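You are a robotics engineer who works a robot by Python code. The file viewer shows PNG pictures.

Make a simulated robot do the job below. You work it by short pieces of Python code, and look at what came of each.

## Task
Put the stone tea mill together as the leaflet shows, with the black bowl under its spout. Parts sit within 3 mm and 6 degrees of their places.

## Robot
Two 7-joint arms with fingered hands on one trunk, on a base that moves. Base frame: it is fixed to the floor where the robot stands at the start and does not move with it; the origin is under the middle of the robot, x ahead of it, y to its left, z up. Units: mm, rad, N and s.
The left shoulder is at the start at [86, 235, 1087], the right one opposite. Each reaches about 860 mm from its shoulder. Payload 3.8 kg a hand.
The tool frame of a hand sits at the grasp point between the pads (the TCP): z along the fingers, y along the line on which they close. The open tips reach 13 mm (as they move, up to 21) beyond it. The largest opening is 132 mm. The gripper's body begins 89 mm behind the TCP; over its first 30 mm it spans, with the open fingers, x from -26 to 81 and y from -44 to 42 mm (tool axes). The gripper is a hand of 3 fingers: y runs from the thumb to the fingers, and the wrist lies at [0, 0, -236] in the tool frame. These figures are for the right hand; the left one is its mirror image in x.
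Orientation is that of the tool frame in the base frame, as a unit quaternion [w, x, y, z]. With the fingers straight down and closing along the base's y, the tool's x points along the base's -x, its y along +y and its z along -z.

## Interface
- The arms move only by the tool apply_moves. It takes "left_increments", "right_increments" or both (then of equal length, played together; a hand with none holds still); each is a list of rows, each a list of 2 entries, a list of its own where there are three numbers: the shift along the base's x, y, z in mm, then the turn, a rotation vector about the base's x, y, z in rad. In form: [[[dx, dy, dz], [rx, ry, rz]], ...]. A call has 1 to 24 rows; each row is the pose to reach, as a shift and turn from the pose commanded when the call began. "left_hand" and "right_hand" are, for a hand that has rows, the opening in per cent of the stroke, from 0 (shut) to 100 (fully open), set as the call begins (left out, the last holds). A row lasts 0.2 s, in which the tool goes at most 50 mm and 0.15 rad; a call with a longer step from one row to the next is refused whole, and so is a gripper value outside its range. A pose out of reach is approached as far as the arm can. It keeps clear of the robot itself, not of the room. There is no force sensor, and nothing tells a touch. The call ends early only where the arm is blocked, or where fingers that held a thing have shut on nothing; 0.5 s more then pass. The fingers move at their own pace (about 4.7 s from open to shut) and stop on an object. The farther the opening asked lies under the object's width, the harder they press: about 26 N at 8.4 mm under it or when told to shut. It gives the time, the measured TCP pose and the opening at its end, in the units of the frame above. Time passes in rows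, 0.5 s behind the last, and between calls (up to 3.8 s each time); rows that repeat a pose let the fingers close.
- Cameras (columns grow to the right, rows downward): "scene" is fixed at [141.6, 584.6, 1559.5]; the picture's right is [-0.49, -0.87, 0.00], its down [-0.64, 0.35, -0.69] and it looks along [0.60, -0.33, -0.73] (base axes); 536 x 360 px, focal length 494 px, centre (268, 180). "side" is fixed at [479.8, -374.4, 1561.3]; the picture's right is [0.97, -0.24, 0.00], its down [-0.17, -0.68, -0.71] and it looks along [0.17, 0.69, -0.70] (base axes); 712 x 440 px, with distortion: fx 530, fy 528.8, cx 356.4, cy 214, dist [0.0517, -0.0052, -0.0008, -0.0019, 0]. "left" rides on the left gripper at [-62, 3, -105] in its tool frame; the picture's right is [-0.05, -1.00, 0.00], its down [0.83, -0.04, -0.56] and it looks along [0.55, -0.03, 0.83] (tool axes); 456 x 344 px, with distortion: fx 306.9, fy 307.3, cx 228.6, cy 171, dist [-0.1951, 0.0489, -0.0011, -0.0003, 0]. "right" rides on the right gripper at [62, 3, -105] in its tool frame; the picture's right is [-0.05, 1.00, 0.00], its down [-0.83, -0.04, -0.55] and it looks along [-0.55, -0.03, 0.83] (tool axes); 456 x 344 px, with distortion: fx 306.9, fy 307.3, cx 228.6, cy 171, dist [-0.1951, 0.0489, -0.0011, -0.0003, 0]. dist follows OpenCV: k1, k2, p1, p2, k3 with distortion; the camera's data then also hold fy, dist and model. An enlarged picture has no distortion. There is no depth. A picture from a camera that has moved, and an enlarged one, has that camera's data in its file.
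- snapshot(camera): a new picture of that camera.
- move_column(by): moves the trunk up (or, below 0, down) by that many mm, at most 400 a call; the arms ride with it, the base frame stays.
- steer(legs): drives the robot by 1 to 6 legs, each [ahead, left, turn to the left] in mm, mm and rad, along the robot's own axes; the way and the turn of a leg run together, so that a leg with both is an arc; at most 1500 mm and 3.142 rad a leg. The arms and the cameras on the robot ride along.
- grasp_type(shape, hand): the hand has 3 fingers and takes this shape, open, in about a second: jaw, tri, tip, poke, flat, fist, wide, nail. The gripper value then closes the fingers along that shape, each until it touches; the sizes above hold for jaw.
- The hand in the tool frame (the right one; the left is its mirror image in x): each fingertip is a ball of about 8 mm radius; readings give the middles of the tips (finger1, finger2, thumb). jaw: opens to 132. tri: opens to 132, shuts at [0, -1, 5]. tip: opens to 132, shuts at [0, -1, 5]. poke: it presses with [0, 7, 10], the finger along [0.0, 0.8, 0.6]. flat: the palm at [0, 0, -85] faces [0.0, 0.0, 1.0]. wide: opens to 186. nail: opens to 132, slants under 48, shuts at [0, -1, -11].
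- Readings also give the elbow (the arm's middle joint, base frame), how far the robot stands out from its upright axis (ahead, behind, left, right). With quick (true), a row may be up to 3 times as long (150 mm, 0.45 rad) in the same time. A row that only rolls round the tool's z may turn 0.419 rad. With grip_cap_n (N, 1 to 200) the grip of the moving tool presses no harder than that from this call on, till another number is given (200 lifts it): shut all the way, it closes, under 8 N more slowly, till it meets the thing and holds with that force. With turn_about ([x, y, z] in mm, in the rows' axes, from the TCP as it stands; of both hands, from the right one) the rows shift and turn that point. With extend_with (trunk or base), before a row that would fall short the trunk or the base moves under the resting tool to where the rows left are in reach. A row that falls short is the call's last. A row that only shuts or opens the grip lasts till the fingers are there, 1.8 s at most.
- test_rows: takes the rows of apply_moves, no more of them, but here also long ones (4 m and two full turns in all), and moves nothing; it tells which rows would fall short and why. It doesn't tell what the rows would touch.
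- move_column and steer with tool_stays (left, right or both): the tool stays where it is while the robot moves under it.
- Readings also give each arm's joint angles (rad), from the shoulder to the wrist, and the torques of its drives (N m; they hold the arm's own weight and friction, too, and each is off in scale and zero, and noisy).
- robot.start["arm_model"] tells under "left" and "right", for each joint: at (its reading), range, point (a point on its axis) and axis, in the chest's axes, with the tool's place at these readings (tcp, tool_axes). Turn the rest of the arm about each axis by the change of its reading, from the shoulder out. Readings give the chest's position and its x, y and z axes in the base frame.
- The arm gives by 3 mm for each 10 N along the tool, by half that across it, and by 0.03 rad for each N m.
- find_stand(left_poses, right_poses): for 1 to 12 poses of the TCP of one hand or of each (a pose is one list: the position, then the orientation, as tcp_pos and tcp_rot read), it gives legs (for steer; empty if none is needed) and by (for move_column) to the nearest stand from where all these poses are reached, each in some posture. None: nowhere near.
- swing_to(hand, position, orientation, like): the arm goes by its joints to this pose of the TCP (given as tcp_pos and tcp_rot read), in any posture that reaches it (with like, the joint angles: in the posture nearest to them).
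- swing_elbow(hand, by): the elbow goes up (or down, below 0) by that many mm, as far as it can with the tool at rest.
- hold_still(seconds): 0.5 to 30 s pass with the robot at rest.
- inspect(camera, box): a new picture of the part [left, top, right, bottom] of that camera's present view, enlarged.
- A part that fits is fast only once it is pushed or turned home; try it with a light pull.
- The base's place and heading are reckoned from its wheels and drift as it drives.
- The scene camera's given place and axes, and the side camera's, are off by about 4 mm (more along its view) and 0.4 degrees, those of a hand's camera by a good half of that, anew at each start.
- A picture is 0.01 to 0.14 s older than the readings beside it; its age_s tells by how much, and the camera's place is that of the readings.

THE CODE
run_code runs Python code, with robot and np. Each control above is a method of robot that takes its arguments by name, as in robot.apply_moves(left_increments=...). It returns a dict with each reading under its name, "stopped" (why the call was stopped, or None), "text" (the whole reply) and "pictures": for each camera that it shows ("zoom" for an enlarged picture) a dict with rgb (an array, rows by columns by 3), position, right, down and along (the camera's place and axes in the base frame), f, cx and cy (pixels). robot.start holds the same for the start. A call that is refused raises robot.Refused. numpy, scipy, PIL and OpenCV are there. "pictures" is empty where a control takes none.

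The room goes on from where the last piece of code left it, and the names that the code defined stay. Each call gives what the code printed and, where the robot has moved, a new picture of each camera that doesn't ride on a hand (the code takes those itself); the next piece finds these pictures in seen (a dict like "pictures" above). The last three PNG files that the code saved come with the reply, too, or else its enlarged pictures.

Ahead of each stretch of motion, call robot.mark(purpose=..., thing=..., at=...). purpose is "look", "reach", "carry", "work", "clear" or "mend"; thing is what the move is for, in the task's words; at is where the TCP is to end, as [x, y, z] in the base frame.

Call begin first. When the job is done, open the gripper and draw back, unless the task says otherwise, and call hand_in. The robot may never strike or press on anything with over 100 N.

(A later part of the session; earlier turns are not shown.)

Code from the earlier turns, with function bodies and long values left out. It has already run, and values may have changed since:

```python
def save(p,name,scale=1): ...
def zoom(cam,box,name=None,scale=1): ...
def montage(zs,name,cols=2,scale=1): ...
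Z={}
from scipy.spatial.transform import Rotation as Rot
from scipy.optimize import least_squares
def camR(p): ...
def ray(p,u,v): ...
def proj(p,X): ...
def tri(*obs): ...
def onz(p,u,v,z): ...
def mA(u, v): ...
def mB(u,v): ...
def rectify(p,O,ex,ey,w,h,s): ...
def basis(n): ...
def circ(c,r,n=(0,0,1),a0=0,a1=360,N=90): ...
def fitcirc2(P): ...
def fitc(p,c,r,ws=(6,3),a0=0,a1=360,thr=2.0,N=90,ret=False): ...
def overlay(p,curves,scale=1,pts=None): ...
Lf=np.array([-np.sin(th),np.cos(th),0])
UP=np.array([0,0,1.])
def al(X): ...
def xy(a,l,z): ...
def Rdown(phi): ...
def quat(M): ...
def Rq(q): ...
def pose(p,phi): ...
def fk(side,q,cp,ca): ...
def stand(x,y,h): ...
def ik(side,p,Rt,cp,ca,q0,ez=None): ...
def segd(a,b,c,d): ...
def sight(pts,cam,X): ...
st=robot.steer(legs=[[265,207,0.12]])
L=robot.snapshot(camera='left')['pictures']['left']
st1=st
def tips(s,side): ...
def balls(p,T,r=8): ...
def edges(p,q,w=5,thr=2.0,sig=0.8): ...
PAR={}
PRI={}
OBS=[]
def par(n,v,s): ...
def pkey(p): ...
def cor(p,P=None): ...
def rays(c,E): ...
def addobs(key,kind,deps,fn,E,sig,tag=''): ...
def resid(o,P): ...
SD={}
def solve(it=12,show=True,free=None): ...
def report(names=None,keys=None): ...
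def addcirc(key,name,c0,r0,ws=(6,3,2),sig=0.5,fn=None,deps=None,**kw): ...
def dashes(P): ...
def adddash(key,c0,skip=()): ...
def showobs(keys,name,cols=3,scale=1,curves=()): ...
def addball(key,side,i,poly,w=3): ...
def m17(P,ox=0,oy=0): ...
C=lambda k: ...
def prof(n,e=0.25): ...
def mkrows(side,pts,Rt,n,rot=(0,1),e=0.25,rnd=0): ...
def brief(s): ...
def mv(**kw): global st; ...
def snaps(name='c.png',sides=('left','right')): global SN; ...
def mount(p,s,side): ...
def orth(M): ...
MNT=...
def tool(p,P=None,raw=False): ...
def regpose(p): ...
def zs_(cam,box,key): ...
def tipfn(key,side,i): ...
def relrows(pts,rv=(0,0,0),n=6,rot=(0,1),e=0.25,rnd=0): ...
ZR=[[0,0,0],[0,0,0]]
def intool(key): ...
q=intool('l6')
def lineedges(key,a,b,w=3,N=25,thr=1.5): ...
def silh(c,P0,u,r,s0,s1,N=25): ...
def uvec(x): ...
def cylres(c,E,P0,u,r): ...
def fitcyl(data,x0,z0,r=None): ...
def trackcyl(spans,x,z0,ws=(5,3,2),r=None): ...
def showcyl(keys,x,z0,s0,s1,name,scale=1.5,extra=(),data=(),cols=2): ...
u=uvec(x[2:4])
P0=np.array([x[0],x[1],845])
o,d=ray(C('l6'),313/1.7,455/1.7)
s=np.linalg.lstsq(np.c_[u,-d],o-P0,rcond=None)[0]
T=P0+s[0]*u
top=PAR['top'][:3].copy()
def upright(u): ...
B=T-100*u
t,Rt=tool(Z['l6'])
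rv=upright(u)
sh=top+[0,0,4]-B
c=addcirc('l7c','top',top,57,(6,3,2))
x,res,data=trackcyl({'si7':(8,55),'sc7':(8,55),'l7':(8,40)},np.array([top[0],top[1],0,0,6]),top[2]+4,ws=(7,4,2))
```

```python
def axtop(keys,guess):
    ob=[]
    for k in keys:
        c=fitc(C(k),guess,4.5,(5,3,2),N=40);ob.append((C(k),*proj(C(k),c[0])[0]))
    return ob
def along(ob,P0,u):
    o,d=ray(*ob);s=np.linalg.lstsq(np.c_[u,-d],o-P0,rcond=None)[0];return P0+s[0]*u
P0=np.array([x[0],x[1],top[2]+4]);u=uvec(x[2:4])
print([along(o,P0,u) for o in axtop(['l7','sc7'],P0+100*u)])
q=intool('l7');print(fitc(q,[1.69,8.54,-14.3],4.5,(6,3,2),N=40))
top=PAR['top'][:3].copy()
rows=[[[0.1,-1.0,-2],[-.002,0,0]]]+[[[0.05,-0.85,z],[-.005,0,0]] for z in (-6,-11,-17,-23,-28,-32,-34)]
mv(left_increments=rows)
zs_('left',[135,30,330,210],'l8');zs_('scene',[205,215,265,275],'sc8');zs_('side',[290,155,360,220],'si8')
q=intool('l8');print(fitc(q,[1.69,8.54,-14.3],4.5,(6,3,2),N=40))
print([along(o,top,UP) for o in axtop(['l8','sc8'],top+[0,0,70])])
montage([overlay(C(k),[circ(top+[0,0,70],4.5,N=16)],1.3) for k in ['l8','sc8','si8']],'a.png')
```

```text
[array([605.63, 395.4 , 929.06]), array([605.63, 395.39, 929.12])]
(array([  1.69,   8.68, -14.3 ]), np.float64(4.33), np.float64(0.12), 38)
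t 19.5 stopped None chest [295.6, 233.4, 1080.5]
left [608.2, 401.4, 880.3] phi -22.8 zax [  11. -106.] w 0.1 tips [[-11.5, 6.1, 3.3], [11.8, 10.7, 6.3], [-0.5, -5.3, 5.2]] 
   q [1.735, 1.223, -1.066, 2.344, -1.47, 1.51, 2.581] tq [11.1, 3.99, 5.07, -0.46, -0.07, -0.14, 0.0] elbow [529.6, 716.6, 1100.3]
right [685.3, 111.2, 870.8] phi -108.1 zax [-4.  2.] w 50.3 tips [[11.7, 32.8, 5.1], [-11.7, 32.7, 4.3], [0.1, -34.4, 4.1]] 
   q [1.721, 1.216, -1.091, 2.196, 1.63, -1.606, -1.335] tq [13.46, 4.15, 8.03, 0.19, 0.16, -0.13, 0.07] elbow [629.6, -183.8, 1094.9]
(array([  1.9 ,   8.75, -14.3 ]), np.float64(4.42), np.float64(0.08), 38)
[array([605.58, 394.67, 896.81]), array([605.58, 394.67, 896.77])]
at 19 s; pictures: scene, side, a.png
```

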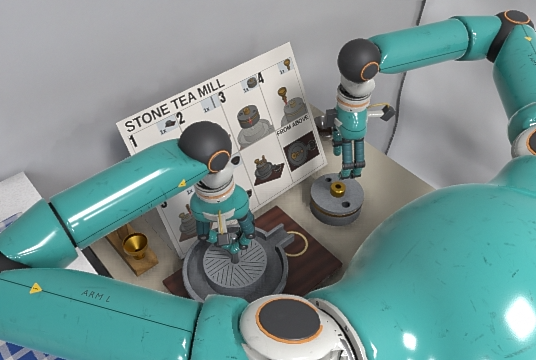

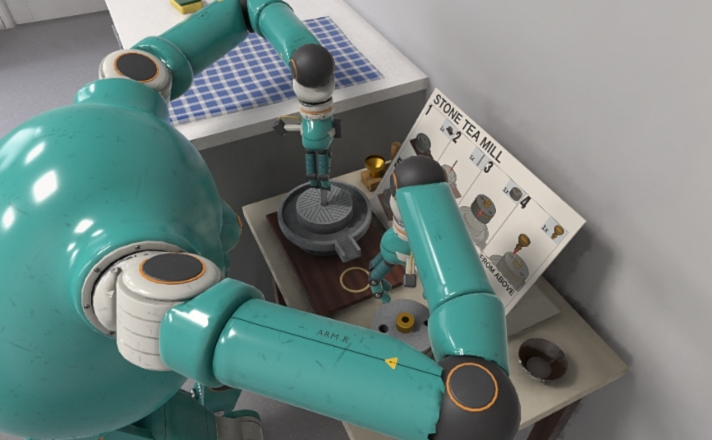

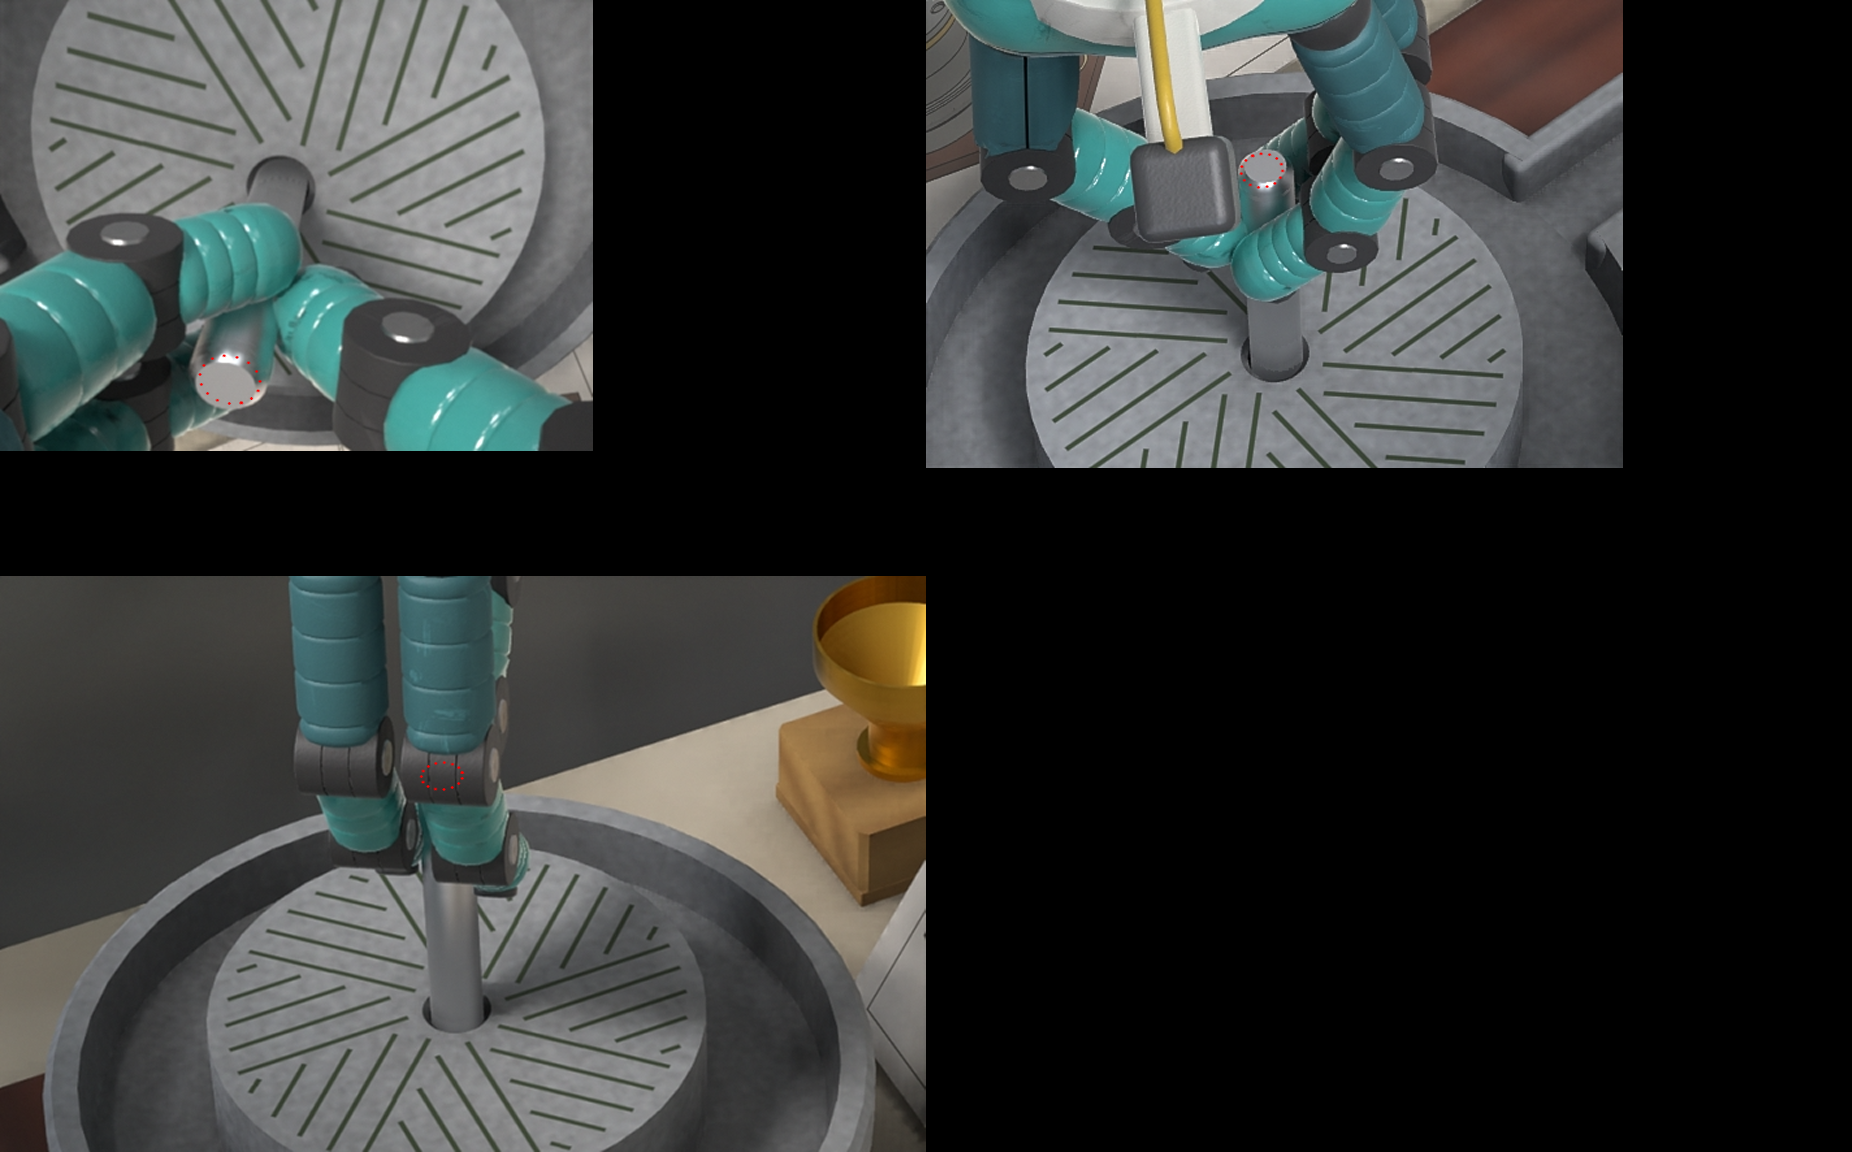

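```python
c=addcirc('l8','top',top,57,(6,3,2));adddash('l8',c);solve(3,show=False,free=[pkey(Z['l8'])]);print(tool(Z['l7'])[0],tool(Z['l8'])[0])
mv(left_increments=relrows([[0,0,-3]],n=2))
zs_('left',[135,30,330,210],'l9');zs_('scene',[205,215,265,275],'sc9');zs_('side',[290,155,360,220],'si9')
c=addcirc('l9','top',top,57,(6,3,2));adddash('l9',c);solve(3,show=False,free=[pkey(Z['l9'])]);print(tool(Z['l9'])[0])
q=intool('l9');print(fitc(q,[1.69,8.54,-14.3],4.5,(6,3,2),N=40))
for n in '89':
    x,res,data=trackcyl({'si'+n:(5,35),'sc'+n:(5,30)},np.array([top[0],top[1],0,0,6]),top[2],ws=(4,2));
    print(np.round(x,4).tolist(),[along(o,np.r_[x[:2],top[2]],uvec(x[2:4])) for o in axtop(['l'+n,'sc'+n],top+[0,0,71])])
montage([overlay(C(k),[circ(top+[0,0,70],4.5,N=16)],1.3) for k in ['l9','sc9']],'a.png')
```

```text
[607.75 402.63 913.97] [607.78 400.92 880.92]
t 20.2 stopped None chest [295.5, 233.4, 1080.6]
left [609.6, 400.3, 879.2] phi -22.8 zax [  13. -107.] w 0.1 tips [[-11.5, 6.1, 3.3], [11.8, 10.7, 6.3], [0.1, -4.9, 2.7]] 
   q [1.731, 1.223, -1.068, 2.342, -1.475, 1.508, 2.58] tq [9.84, 3.48, 3.93, -0.44, -0.04, -0.23, -0.05] elbow [527.1, 713.3, 1099.0]
right [685.2, 111.2, 870.8] phi -108.1 zax [-4.  2.] w 50.3 tips [[11.7, 32.8, 5.1], [-11.7, 32.7, 4.3], [0.1, -34.4, 4.1]] 
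   q [1.719, 1.216, -1.091, 2.196, 1.628, -1.606, -1.335] tq [13.04, 3.91, 7.94, -0.07, 0.16, -0.04, 0.09] elbow [629.6, -183.8, 1094.9]
[608.23 400.87 879.25]
(array([  1.9,   8.9, -14.3]), np.float64(4.86), np.float64(0.1), 32)
[605.8018, 394.2907, -0.0039, -0.0078, 5.9209] [array([605.53, 393.73, 896.31]), array([605.53, 393.73, 896.35])]
[606.0727, 394.3332, -0.0069, -0.0179, 5.9103] [array([605.59, 393.07, 895.5 ]), array([605.59, 393.07, 895.57])]
at 20 s; pictures: scene, side, a.png
```

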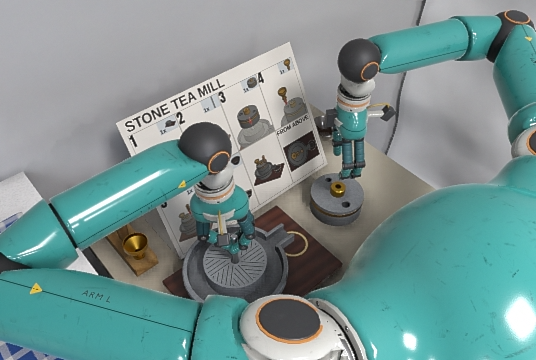

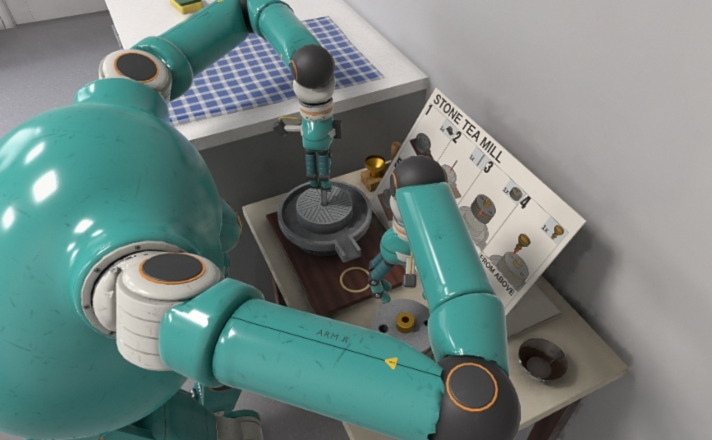

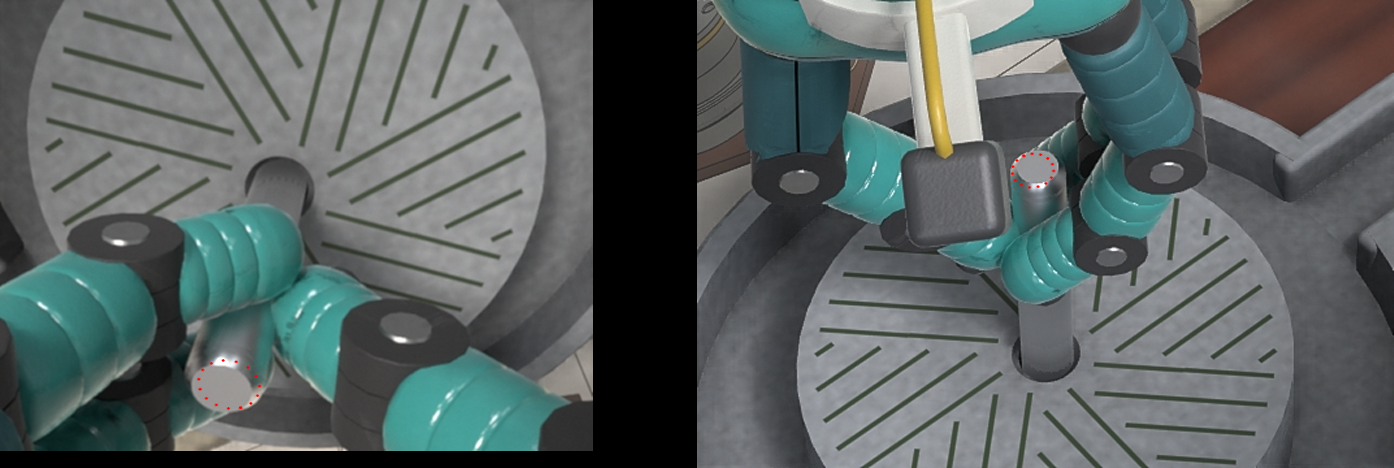

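```python
robot.mark(purpose='clear',thing='axle',at=[609,404,925])
mv(left_increments=[ZR],left_hand=26)
zs_('left',[135,30,330,210],'l10');zs_('scene',[205,215,265,275],'sc10');zs_('side',[290,155,360,220],'si10')
print(fitc(C('sc10'),top,57,(6,3,2)),fitc(C('si10'),top,57,(6,3,2)),top)
montage([overlay(C(k),[circ(top+[0,0,70],4.5,N=16)],1.3) for k in ['l10','sc10']],'a.png')
```

```text
t 21.4 stopped None chest [295.7, 233.3, 1080.5]
left [607.2, 400.9, 877.2] phi -23.0 zax [  13. -107.] w 34.4 tips [[-11.5, 26.5, 4.9], [12.3, 24.1, 5.3], [0.6, -26.5, 3.8]] 
   q [1.728, 1.222, -1.07, 2.344, -1.478, 1.506, 2.58] tq [11.85, 4.1, 5.09, -0.38, 0.02, -0.08, -0.02] elbow [529.4, 715.8, 1099.9]
right [685.3, 111.2, 870.8] phi -108.1 zax [-4.  2.] w 50.3 tips [[11.7, 32.8, 5.1], [-11.7, 32.7, 4.3], [0.1, -34.4, 4.1]] 
   q [1.721, 1.216, -1.091, 2.196, 1.63, -1.606, -1.335] tq [13.51, 4.53, 8.12, 0.25, 0.13, -0.11, 0.08] elbow [629.6, -183.8, 1094.9]
(array([605.46, 394.75, 825.21]), np.float64(57.0), np.float64(0.06), 54) (array([605.64, 394.46, 825.21]), np.float64(57.02), np.float64(0.05), 64) [605.58 394.67 825.21]
at 21 s; pictures: scene, side, a.png
```

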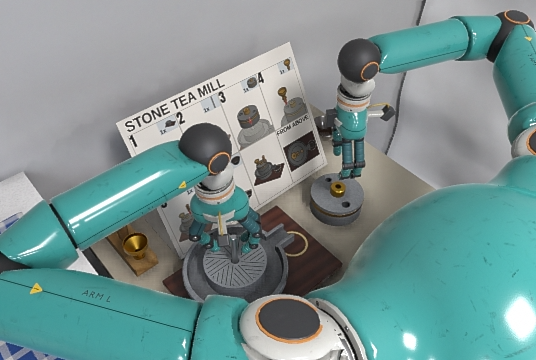

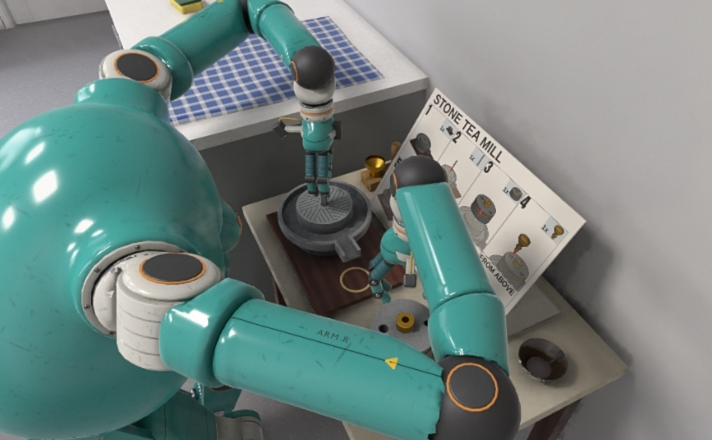

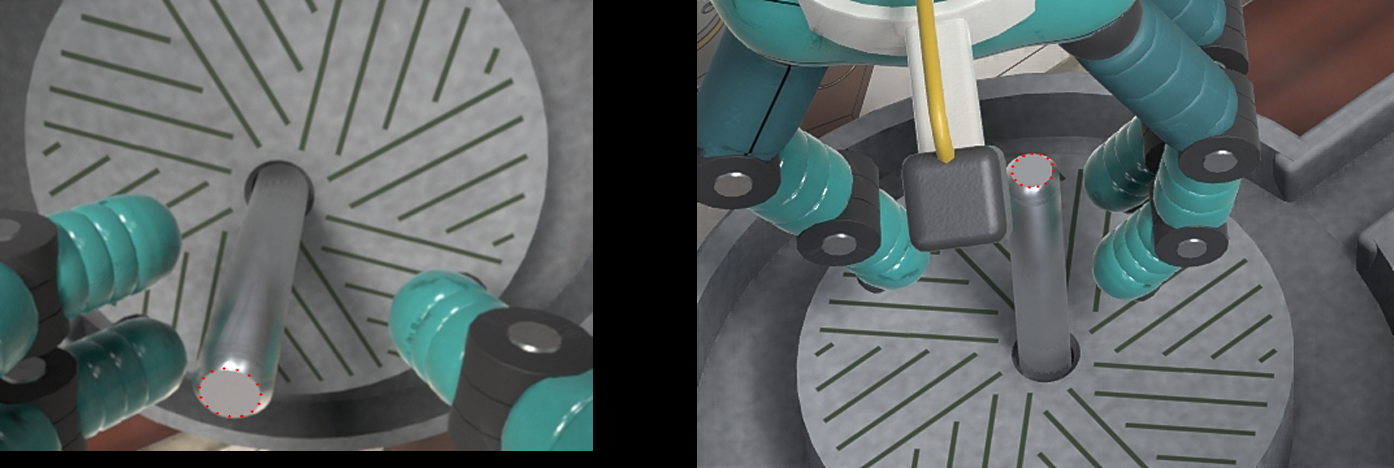

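```python
Z['SNl']=SN['left'];Z['SNr']=SN['right'];L['cam']='left';L['st']=st1;Z['L1']=L
def onx(q,u,v,x): o,d=ray(q,u,v);return o+d*(x-o[0])/d[0]
for k,xs,pts in [('SNl',-1,[(70,290,23.5),(197,203,22.5),(702,373,11.5),(553,276,10.5)]),('SNr',1,[(1494-775,266,23.5),(1384-775,188,22.5),(848-775,350,11.5),(980-775,260,10.5)]),('L1',-1,[(0,300,23.5),(38,212,22.5),(744,380,11.5),(718,285,10.5)])]:
    q=intool(k);print(k,[onx(q,u/1.7,v/1.7,xs*x_) for u,v,x_ in pts])
```

```text
SNl [array([-23.5 ,  44.33, -46.93]), array([-22.5 ,  35.93, -16.1 ]), array([-11.5 , -49.44, -45.17]), array([-10.5 , -31.95, -16.25])]
SNr [array([ 23.5 ,  49.72, -48.7 ]), array([ 22.5 ,  43.93, -16.92]), array([ 11.5 , -54.43, -47.1 ]), array([ 10.5 , -39.21, -16.98])]
L1 [array([-23.5 ,  53.6 , -50.14]), array([-22.5 ,  65.65, -21.2 ]), array([-11.5 , -56.62, -46.86]), array([-10.5 , -69.4 , -16.38])]
at 21 s; pictures: none, as the robot has not moved
```

```python
def handspheres(side,w):
    sg=1 if side=='right' else -1;S=[]
    I=lambda a:np.interp(w,[0,30,50,90,132],a)
    for x0,ch in [(-12,'f'),(12,'f'),(0,'t')]:
        if ch=='f': pts=[(25,-89),(I([37,44.3,49.7,54,53.6]),-48),(I([23,36,44,56,65.6]),-17),(w/2+7.7,5)]
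        else: pts=[(-28,-89),(-I([42,49.4,54.4,58,56.6]),-46),(-I([20,32,39.2,54,69.4]),-16.5),(-w/2-9,4)]
        for (a,b),r in zip(zip(pts[:-1],pts[1:]),[(12,12),(12,11),(11,8)]):
            for s in np.linspace(0,1,5): S.append([x0,a[0]+(b[0]-a[0])*s,a[1]+(b[1]-a[1])*s,r[0]+(r[1]-r[0])*s])
    for z in (-105,-125,-145):
        for y in (-18,0,18): S.append([0,y,z,28])
    for z in (-165,-200,-236): S.append([0,0,z,42])
    S+=[[sg*69,3,-113,17],[-sg*30,0,-100,10],[-sg*30,0,-125,10]]
    return np.array(S)
LTL,LTR,LBL,LBR=xy(947.8,305.5,994),xy(945,-114.3,995.6),xy(796,307,736),xy(797,-114,735.7)
def clear(side,p,Rt,w,cyls=()):
    S=handspheres(side,w);X=np.array(p)+S[:,:3]@Rt.T;r=S[:,3]
    e1=LTR-LTL;e2=LBL-LTL;a=np.clip((X-LTL)@e1/(e1@e1),0,1);b=np.clip((X-LTL)@e2/(e2@e2),0,1)
    out={'leaf':(np.linalg.norm(X-(LTL+np.outer(a,e1)+np.outer(b,e2)),axis=1)-r).min()}
    out['counter']=(np.hypot(np.clip(465-X@Lf,0,None),np.clip(X[:,2]-910,0,None))-r).min()
    for n,(c,R_,zt) in dict(cyls).items():
        out[n]=(np.hypot(np.clip(np.linalg.norm(X[:,:2]-np.array(c)[:2],axis=1)-R_,0,None),np.clip(X[:,2]-zt,0,None))-r).min()
    return {k:round(float(v),1) for k,v in out.items()}
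fun=PAR['fun'][:3].copy();print(fun)
for phi in (-13,-23,-33,-40): print(phi,clear('left',fun+[0,0,1],Rdown(phi),66,{'handle':([804,547.5],11.5,832)}))
run=PAR['run'][:3].copy();print(run,PAR['bore'])
print(fitc(C('r2_run'),[*run[:2],792],16,(3,2),a0=20,a1=130))
print(clear('right',[*run[:2],791],Rdown(252),50))
zs_('right',[130,0,320,160],'r10')
for n in ['run','bore','hbig','hsmall']: addcirc('r10',n,PAR[n][:3],PAR[n][3],(5,2),N=90 if n=='run' else 40)
solve(3,show=False);print(tool(Z['r10'])[0],PAR['run'],PAR['bore'],PAR['top'])
```

```text
[752.28 536.79 795.75]
-13 {'leaf': 2.3, 'counter': 33.7, 'handle': 30.7}
-23 {'leaf': 7.6, 'counter': 38.6, 'handle': 23.5}
-33 {'leaf': 14.3, 'counter': 32.7, 'handle': 15.9}
-40 {'leaf': 18.9, 'counter': 26.8, 'handle': 10.4}
[687.2  109.97 775.34] [687.22 109.97 793.37   6.57]
(array([687.19, 109.78, 792.  ]), np.float64(16.25), np.float64(0.06), 90)
{'leaf': 76.8, 'counter': 453.1}
[685.04 111.54 870.5 ] [687.26 109.79 775.28  57.01] [687.28 109.8  793.33   6.58] [605.69 394.65 825.17  57.03]
at 21 s; pictures: 117_zoom.png
```

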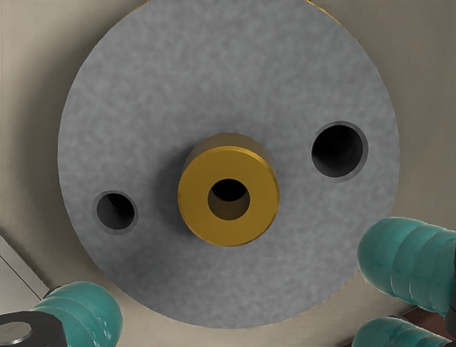

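```python
run=PAR['run'][:3].copy();top=PAR['top'][:3].copy()
t,Rt=tool(Z['r10']);goal=np.r_[run[:2],791.5]-0.9*Rt[:,1]
robot.mark(purpose='reach',thing='runner stone (by its brass hub)',at=[float(v) for v in goal])
p0=np.array(st['left_tcp_pos'])
rl=mkrows('left',[p0+[0,0,55],[*(p0[:2]*0.55+fun[:2]*0.45),p0[2]+50],fun+[0,1,70]],Rdown(-33),14,rot=(0.15,0.9),rnd=18)
rv=Rot.from_matrix(Rdown(252)@Rt.T).as_rotvec()
rr=relrows([[*(goal-t)[:2],-45],goal-t],rv,n=14,rnd=15)
mv(left_increments=rl,right_increments=rr,left_hand=50)
snaps()
zs_('right',[120,80,340,260],'r11');zs_('scene',[295,155,375,230],'sc11');zs_('left',[150,40,300,170],'l11')
addcirc('r11','bore',PAR['bore'][:3],PAR['bore'][3],(6,3,2),N=40);solve(3,show=False,free=[pkey(Z['r11'])])
t,Rt=tool(Z['r11']);print(t,'hub top in tool',Rt.T@(PAR['bore'][:3]-t))
montage([overlay(C('r11'),[circ(PAR['bore'][:3],6.55,N=20)],1.7),overlay(C('sc11'),[],1.5),overlay(C('l11'),[circ(fun,23.2,N=40)],1.7)],'a.png')
```

```text
t 25.4 stopped None chest [293.5, 232.9, 1081.4]
left [752.7, 539.2, 865.5] phi -32.8 zax [ 5. -6.] w 65.4 tips [[-12.4, 41.3, 4.9], [11.8, 39.9, 5.0], [-0.3, -41.5, 4.6]] 
   q [1.684, 1.255, -1.094, 1.74, -1.543, 1.593, 1.763] tq [13.64, 6.12, 6.07, 0.17, 0.03, -0.03, -0.05] elbow [519.4, 723.9, 1091.1]
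right [690.0, 110.5, 806.6] phi -108.6 zax [46. -6.] w 47.9 tips [[11.7, 32.8, 5.1], [-11.7, 32.7, 4.3], [-0.4, -31.8, 4.5]] 
   q [1.599, 1.176, -1.164, 2.203, 1.415, -1.529, -1.311] tq [1.53, 0.1, -3.25, -0.21, 0.45, 1.71, -0.08] elbow [631.6, -182.4, 1060.0]
[689.26 110.15 806.6 ] hub top in tool [ 1.04  2.38 13.17]
at 25 s; pictures: scene, side, c.png, a.png
```

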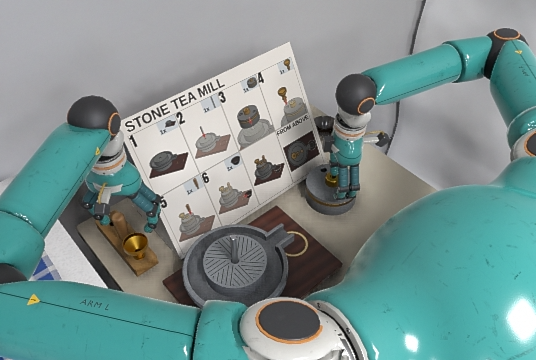

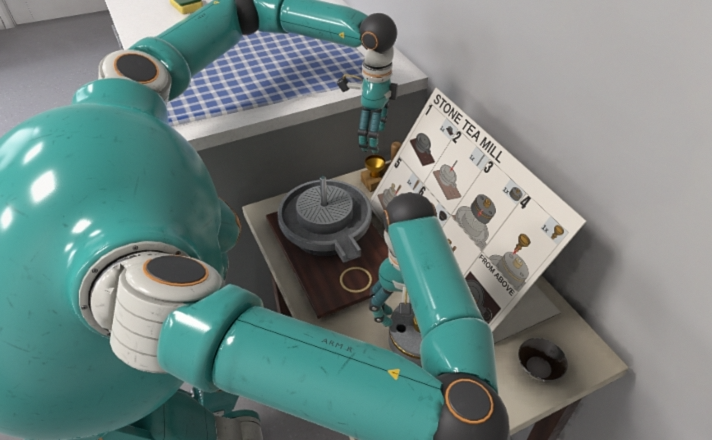

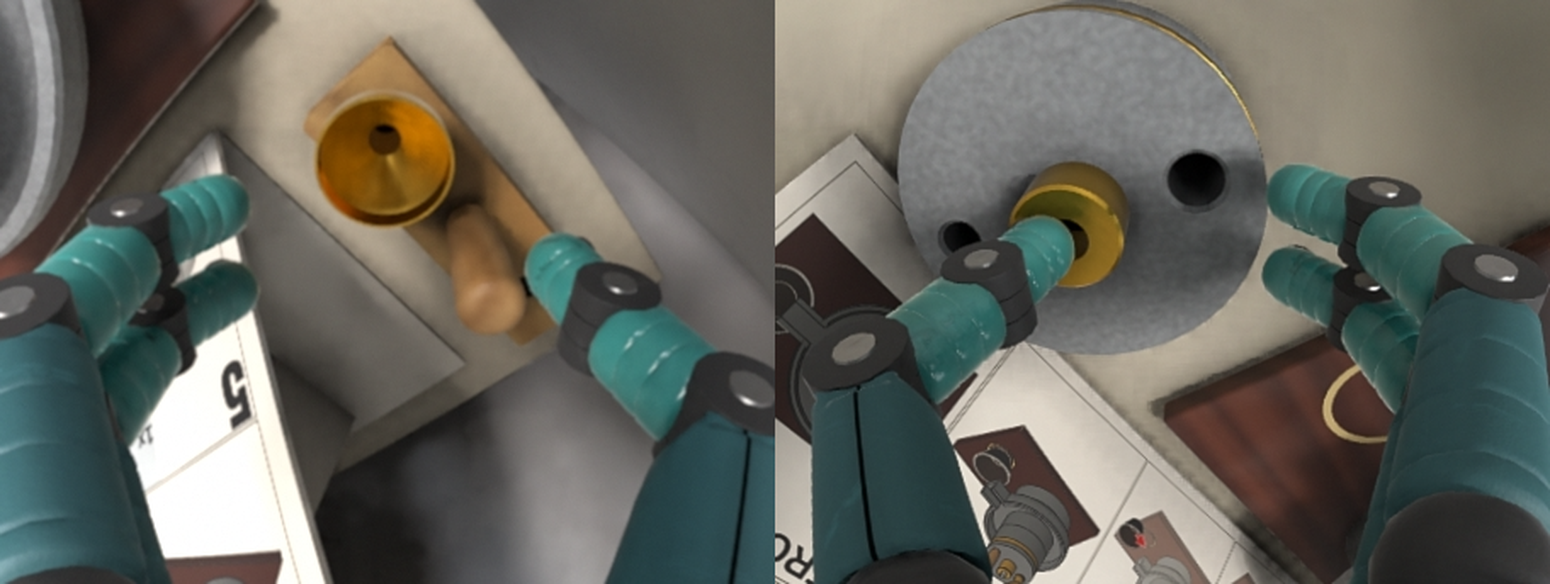

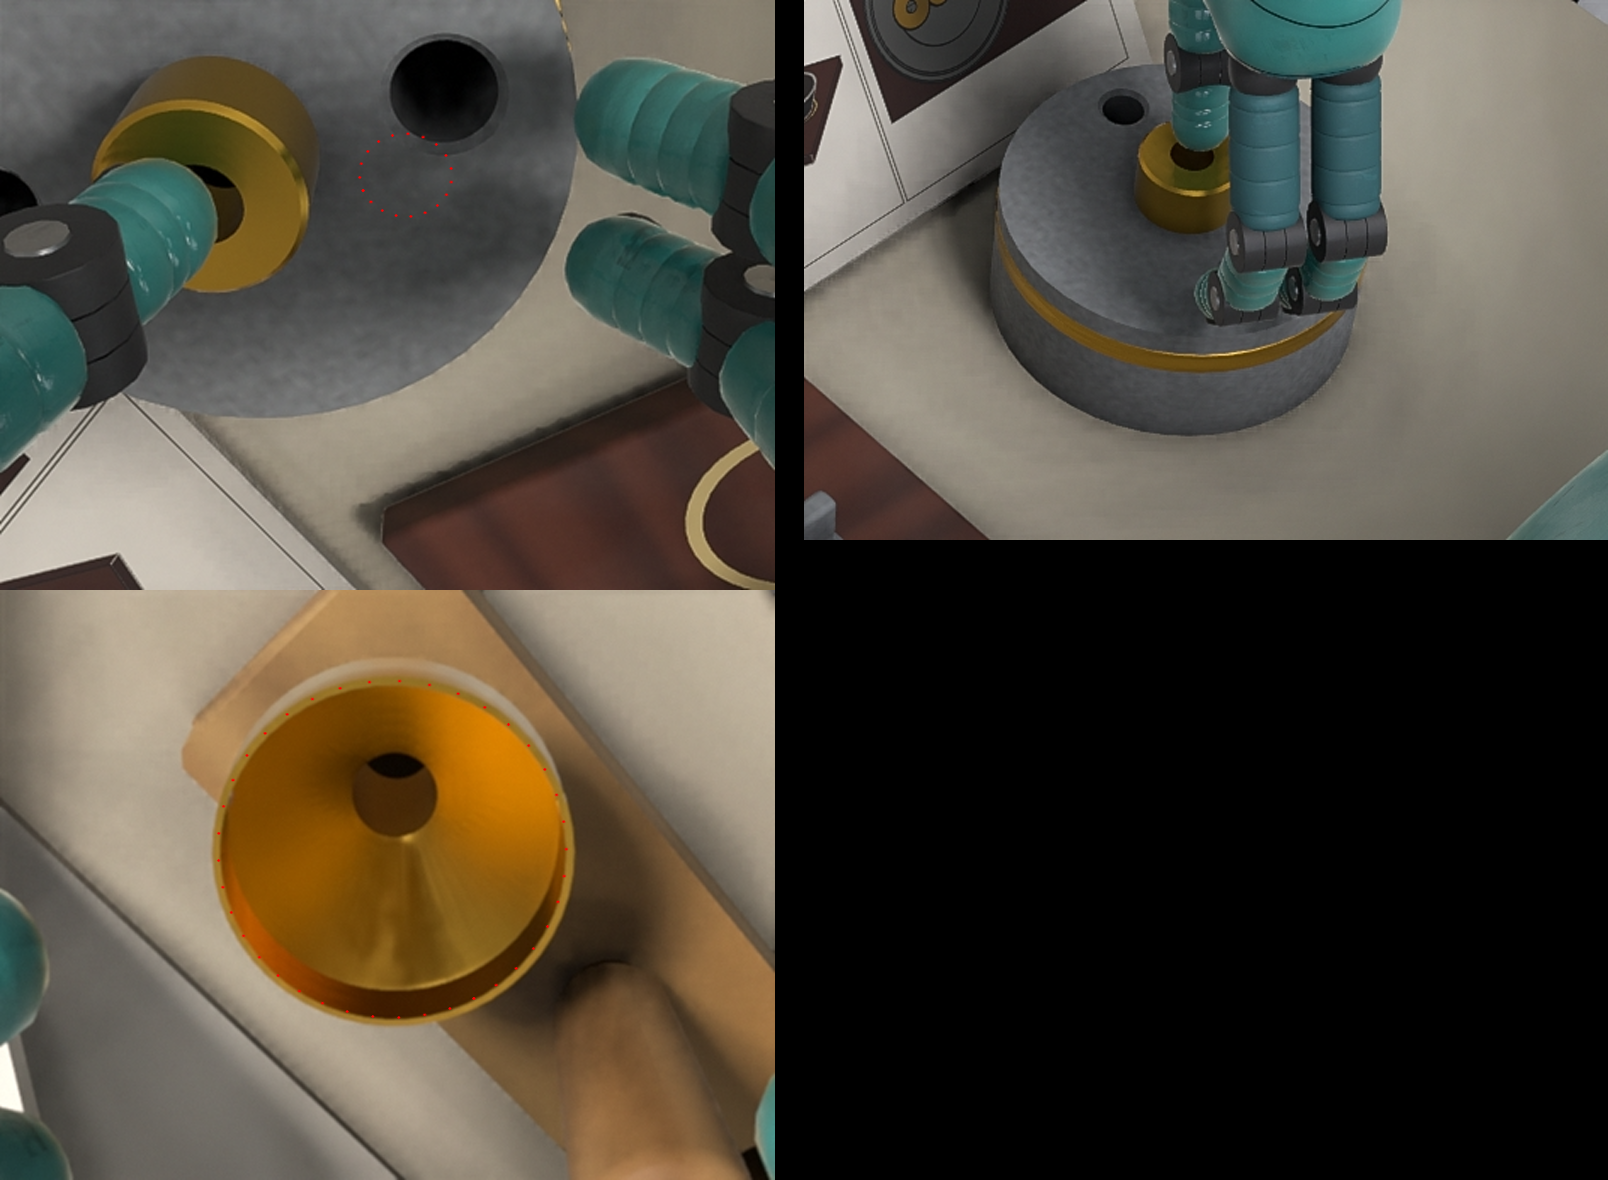

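```python
print(st['text']);print(np.array([r[0]+r[1] for r in rr]));print(np.array([r[0]+r[1] for r in rl]))
OBS[:]=[o for o in OBS if o['key']!='r11'];PAR[pkey(Z['r11'])]=PRI[pkey(Z['r11'])][0].copy()
c=fitc(C('sc11'),onz(C('sc11'),(1187-804)/1.5,195/1.5,run[2]),57,(8,4,2));print(c,run)
print(fitc(C('r11'),c[0],57,(8,4,2)))
zs_('side',[340,250,460,375],'si11');zs_('scene',[205,215,265,275],'sc11b')
print(fitc(C('sc11b'),top,57,(6,3,2)),top)
montage([overlay(C('si11'),[circ(run,57,N=40)],1.2),overlay(C('sc11b'),[circ(top+[0,0,70],4.5,N=16)],1.3)],'a.png')
print(tool(Z['r11']),tool(Z['l11']))
```

```text
time_s: 25.4
left_tcp_pos: [752.7, 539.2, 865.5]
left_tcp_rot: [0.002, 0.959, -0.282, 0.003]
left_gripper_width: 65.4
left_shape: jaw
left_fingertips: [[-12.4, 41.3, 4.9], [11.8, 39.9, 5.0], [-0.3, -41.5, 4.6]]
left_joint angles: [1.684, 1.255, -1.094, 1.74, -1.543, 1.593, 1.763]
left_joint torques: [13.64, 6.12, 6.07, 0.17, 0.03, -0.03, -0.05]
left_elbow: [519.4, 723.9, 1091.1]
right_tcp_pos: [690.0, 110.5, 806.6]
right_tcp_rot: [0.017, -0.583, 0.812, -0.016]
right_gripper_width: 47.9
right_shape: jaw
right_fingertips: [[11.7, 32.8, 5.1], [-11.7, 32.7, 4.3], [-0.4, -31.8, 4.5]]
right_joint angles: [1.599, 1.176, -1.164, 2.203, 1.415, -1.529, -1.311]
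right_joint torques: [1.53, 0.1, -3.25, -0.21, 0.45, 1.71, -0.08]
right_elbow: [631.6, -182.4, 1060.0]
left joints allow a turn about the tool's z of: [4.712, -1.222]
right joints allow a turn about the tool's z of: [4.363, -1.571]
trunk travel left (down, up): [-382.0, 100.0]
robot x, y, heading: [255.3, 233.7, 0.109]
stands out: [583.0, 280.0, 529.0, 515.0]
chest position: [293.5, 232.9, 1081.4]
chest axes: [[0.8939, 0.1021, -0.4365], [-0.1136, 0.9935, -0.0002], [0.4337, 0.0498, 0.8997]]
[[  0.12  -0.08  -1.71  -0.    -0.     0.  ]
 [  0.37  -0.25  -5.45  -0.    -0.     0.  ]
 [  0.77  -0.5  -11.2   -0.    -0.     0.  ]
 [  1.25  -0.82 -18.26  -0.    -0.     0.  ]
 [  1.73  -1.14 -25.32  -0.    -0.     0.  ]
 [  2.2   -1.45 -32.38  -0.    -0.     0.  ]
 [  2.57  -1.7  -39.45  -0.    -0.     0.  ]
 [  2.84  -1.88 -46.52  -0.    -0.     0.  ]
 [  3.01  -1.99 -53.6   -0.    -0.     0.  ]
 [  3.08  -2.03 -60.68  -0.    -0.     0.  ]
 [  3.08  -2.03 -67.77  -0.    -0.     0.  ]
 [  3.08  -2.03 -73.54  -0.    -0.     0.  ]
 [  3.08  -2.03 -77.28  -0.    -0.     0.  ]
 [  3.08  -2.03 -79.    -0.    -0.     0.  ]]
[[ -0.     0.     5.88   0.     0.    -0.  ]
 [ -0.     0.    18.69   0.     0.    -0.  ]
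 [  0.09   0.09  38.28   0.     0.    -0.  ]
 [  6.91   6.47  52.63   0.01   0.    -0.02]
 [ 23.22  21.74  53.22   0.02   0.    -0.04]
 [ 40.87  38.28  51.87   0.04   0.    -0.06]
 [ 58.39  54.7   49.92   0.05   0.    -0.08]
 [ 74.72  70.1   42.6    0.06   0.    -0.1 ]
 [ 90.08  84.69  30.91   0.08   0.    -0.12]
 [105.42  99.24  19.09   0.09   0.    -0.14]
 [120.76 113.8    7.28   0.1    0.    -0.16]
 [133.25 125.66  -2.34   0.11   0.    -0.17]
 [141.36 133.35  -8.58   0.11   0.    -0.17]
 [145.08 136.89 -11.45   0.11   0.    -0.17]]
(array([717.08, 103.07, 775.28]), np.float64(56.92), np.float64(0.09), 66) [687.26 109.79 775.28]
(array([717.55, 103.99, 775.28]), np.float64(57.05), np.float64(0.05), 35)
(array([605.61, 394.69, 825.17]), np.float64(57.04), np.float64(0.04), 61) [605.69 394.65 825.17]
(array([689.35, 110.28, 806.66]), array([[-0.32, -0.95,  0.05],
       [-0.95,  0.32, -0.01],
       [-0.01, -0.05, -1.  ]])) (array([752.74, 538.67, 865.61]), array([[ 0.84, -0.54,  0.  ],
       [-0.54, -0.84, -0.01],
       [ 0.01,  0.  , -1.  ]]))
at 25 s; pictures: a.png
```

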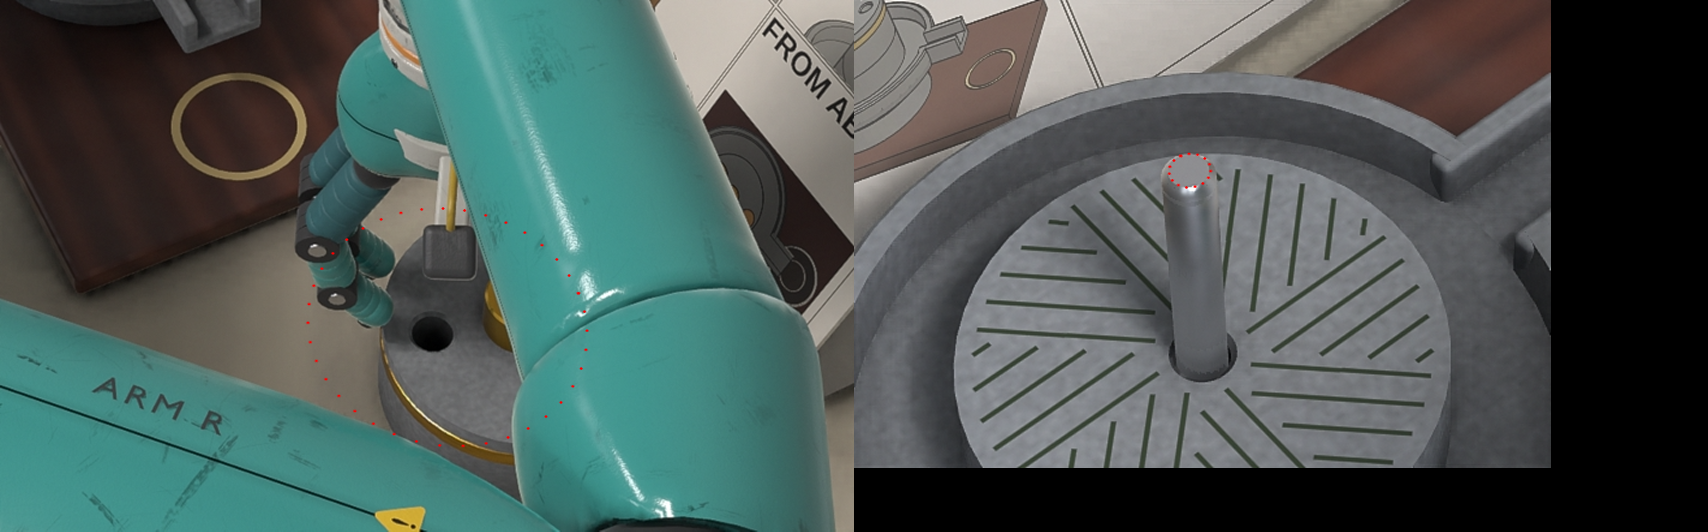

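```python
newc=np.array([717.3,103.5,run[2]]);d=newc-run
robot.mark(purpose='mend',thing='runner stone (thumb landed on its hub)',at=[float(goal[0]+d[0]),float(goal[1]+d[1]),818.])
rows=[[[0,0,z],[0,0,0]] for z in (7,16,24)]+[[[float(d[0]*f),float(d[1]*f),z],[0,0,0]] for f,z in ((.15,29),(.5,30),(.85,29),(1,27))]
mv(right_increments=rows)
zs_('right',[100,0,360,220],'r12');zs_('scene',[295,155,375,230],'sc12')
print(fitc(C('sc12'),newc,57,(8,4,2)),fitc(C('r12'),newc,57,(8,4,2)))
montage([overlay(C('r12'),[circ(newc+[0,0,18],6.55,N=20)],1.7),overlay(C('sc12'),[],1.5)],'a.png')
```

```text
t 27.3 stopped None chest [296.8, 234.5, 1080.2]
left [754.6, 538.7, 865.0] phi -32.9 zax [ 3. -3.] w 65.4 tips [[-12.4, 41.3, 4.9], [11.8, 39.9, 5.0], [-0.3, -41.5, 4.6]] 
   q [1.684, 1.257, -1.093, 1.74, -1.543, 1.595, 1.761] tq [13.42, 5.37, 6.03, -0.3, 0.01, 0.03, -0.03] elbow [517.4, 718.8, 1092.2]
right [717.0, 103.0, 817.6] phi -108.0 zax [-0. -3.] w 50.3 tips [[11.7, 32.8, 5.1], [-11.7, 32.7, 4.3], [0.7, -34.7, 4.0]] 
   q [1.634, 1.189, -1.155, 2.084, 1.506, -1.531, -1.445] tq [13.29, 5.04, 8.45, 0.89, 0.02, -0.05, 0.08] elbow [633.2, -183.4, 1066.3]
(array([717.04, 102.94, 775.28]), np.float64(57.01), np.float64(0.06), 83) (array([717.03, 102.39, 775.28]), np.float64(56.67), np.float64(0.06), 73)
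at 27 s; pictures: scene, side, a.png
```

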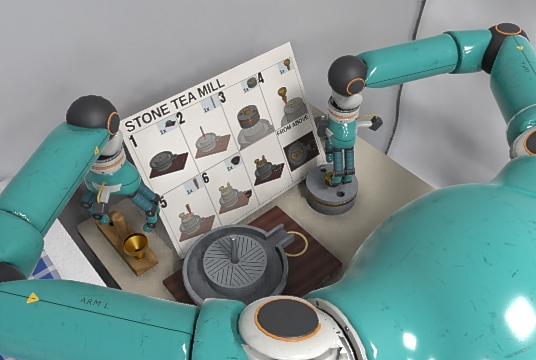

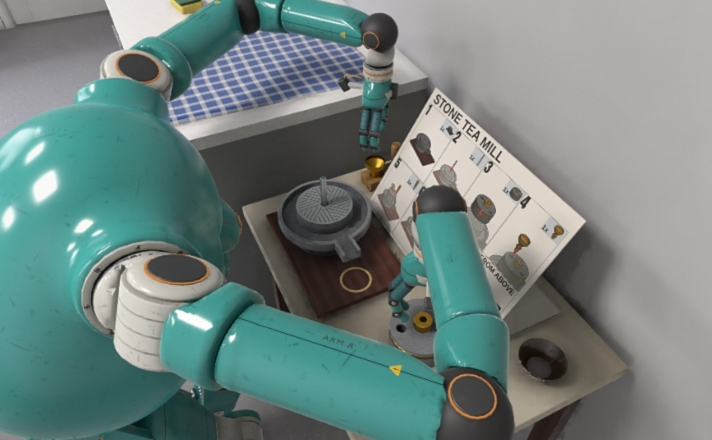

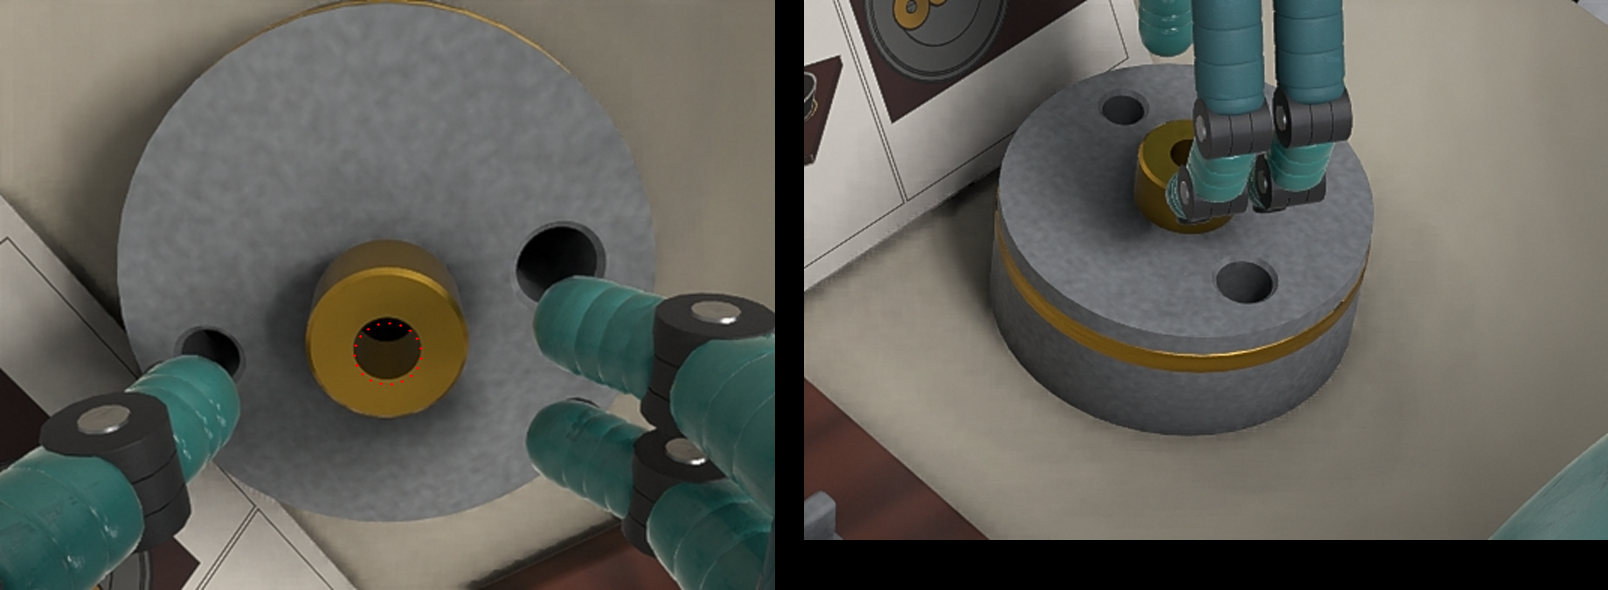

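```python
print('hole radii',np.linalg.norm(PAR['hbig'][:2]-PAR['run'][:2]),np.linalg.norm(PAR['hsmall'][:2]-PAR['run'][:2]))
RB,RS=37.0,41.03
# runner model: pose = centre of top face, tilt, yaw (big -> small hole)
def runR(x):
    u=uvec(x[3:5]);ex=np.array([np.cos(x[5]),np.sin(x[5]),0]);ex-=u*(ex@u);ex/=np.linalg.norm(ex);return np.c_[ex,np.cross(u,ex),u]
RF={'run':([0,0,0],57.0),'bore':([0,0,18.04],6.56),'hbig':([-RB,0,-1.55],8.43),'hsmall':([RS,0,-1.55],6.53)}
def runcirc(x,n): R_=runR(x);return x[:3]+R_@RF[n][0],R_[:,2],RF[n][1]
def runcurves(x): return [circ(c,r,u,N=int(12+r)) for c,u,r in (runcirc(x,n) for n in RF)]
def fitrun(name,x0,feats,sig,ws=(8,4,2),free=()):
    PAR.pop(name,None);par(name,x0,sig)
    for w in ws:
        for k,ns in feats.items():
            for n in ns:
                c,u,r=runcirc(PAR[name],n);e=edges(Z[k],proj(C(k),circ(c,r,u,N=90 if n=='run' else 36)),w)
                if len(e): addobs(k,'circn',[name],lambda P,n=n:runcirc(P[name],n),e,0.5,n)
        solve(5,show=False,free=[name]+[pkey(Z[k]) for k in feats if Z[k]['cam'] in MNT]+list(free))
    x=PAR[name];print(name,x[:3],'tilt',x[3:5]*1e3,'yaw',np.degrees(x[5]),'sd',SD[name]*[1,1,1,1e3,1e3,57]);report(['top'],list(feats));return x.copy()
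xr=fitrun('run2',[717.04,102.9,run[2],0,0,np.radians(-6)],{'r12':list(RF),'sc12':['run','hbig','hsmall']},[5,5,.05,1e-4,1e-4,.2])
t,Rt=tool(Z['r12']);goal=np.r_[xr[:2],791.5]-0.9*Rt[:,1];print(t,goal-t,clear('right',goal,Rt,50))
robot.mark(purpose='reach',thing='runner stone (by its brass hub)',at=[float(v) for v in goal])
mv(right_increments=relrows([goal-t],n=4))
zs_('right',[100,40,360,260],'r13');zs_('scene',[295,155,375,230],'sc13')
xr=fitrun('run3',xr,{'r13':list(RF),'sc13':['run','hsmall']},[5,5,.05,1e-4,1e-4,.2])
t,Rt=tool(Z['r13']);print(t,'stone top in tool',Rt.T@(xr[:3]-t))
montage([overlay(C('r13'),runcurves(xr),1.7),overlay(C('sc13'),runcurves(xr),1.5)],'a.png')
```

```text
hole radii 37.01726390670984 41.04318411814516
run2 [717.06 102.92 775.27] tilt [-0.  0.] yaw -5.845114294240267 sd [0.07 0.07 0.05 0.1  0.1  0.1 ]
top [605.69 394.65 825.17  57.03] +- [0.26 0.24 0.82 0.07]
r12/run:0.08(74) r12/bore:0.04(36) r12/hbig:0.04(30) r12/hsmall:0.04(27) sc12/run:0.06(83) sc12/hbig:0.04(36) sc12/hsmall:0.05(36)
[716.84 102.77 818.04] [  1.08  -0.13 -26.54] {'leaf': 52.4, 'counter': 466.5}
t 28.6 stopped None chest [296.7, 234.4, 1080.2]
left [754.5, 538.7, 864.8] phi -32.9 zax [ 3. -3.] w 65.4 tips [[-12.4, 41.3, 4.9], [11.8, 39.9, 5.0], [-0.3, -41.5, 4.6]] 
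   q [1.684, 1.255, -1.093, 1.74, -1.543, 1.595, 1.761] tq [13.65, 5.87, 6.04, 0.09, 0.02, 0.0, -0.01] elbow [517.4, 718.8, 1092.2]
right [719.5, 103.6, 792.5] phi -108.0 zax [ 1. -4.] w 50.3 tips [[11.7, 32.8, 5.1], [-11.7, 32.7, 4.3], [0.7, -34.7, 4.0]] 
   q [1.59, 1.168, -1.18, 2.065, 1.447, -1.496, -1.452] tq [13.52, 4.37, 8.1, 1.09, 0.05, -0.07, 0.11] elbow [633.4, -182.0, 1051.6]
run3 [717.08 102.93 775.27] tilt [0.   0.01] yaw -5.658046049511183 sd [0.09 0.09 0.05 0.1  0.1  0.15]
top [605.69 394.65 825.17  57.03] +- [0.26 0.24 0.82 0.07]
r13/run:0.11(45) r13/bore:0.12(36) r13/hbig:0.32(17) r13/hsmall:0.22(15) sc13/run:0.08(74) sc13/hsmall:0.18(32)
[718.77 103.   791.51] stone top in tool [ 0.53  1.61 16.24]
at 29 s; pictures: scene, side, a.png
```

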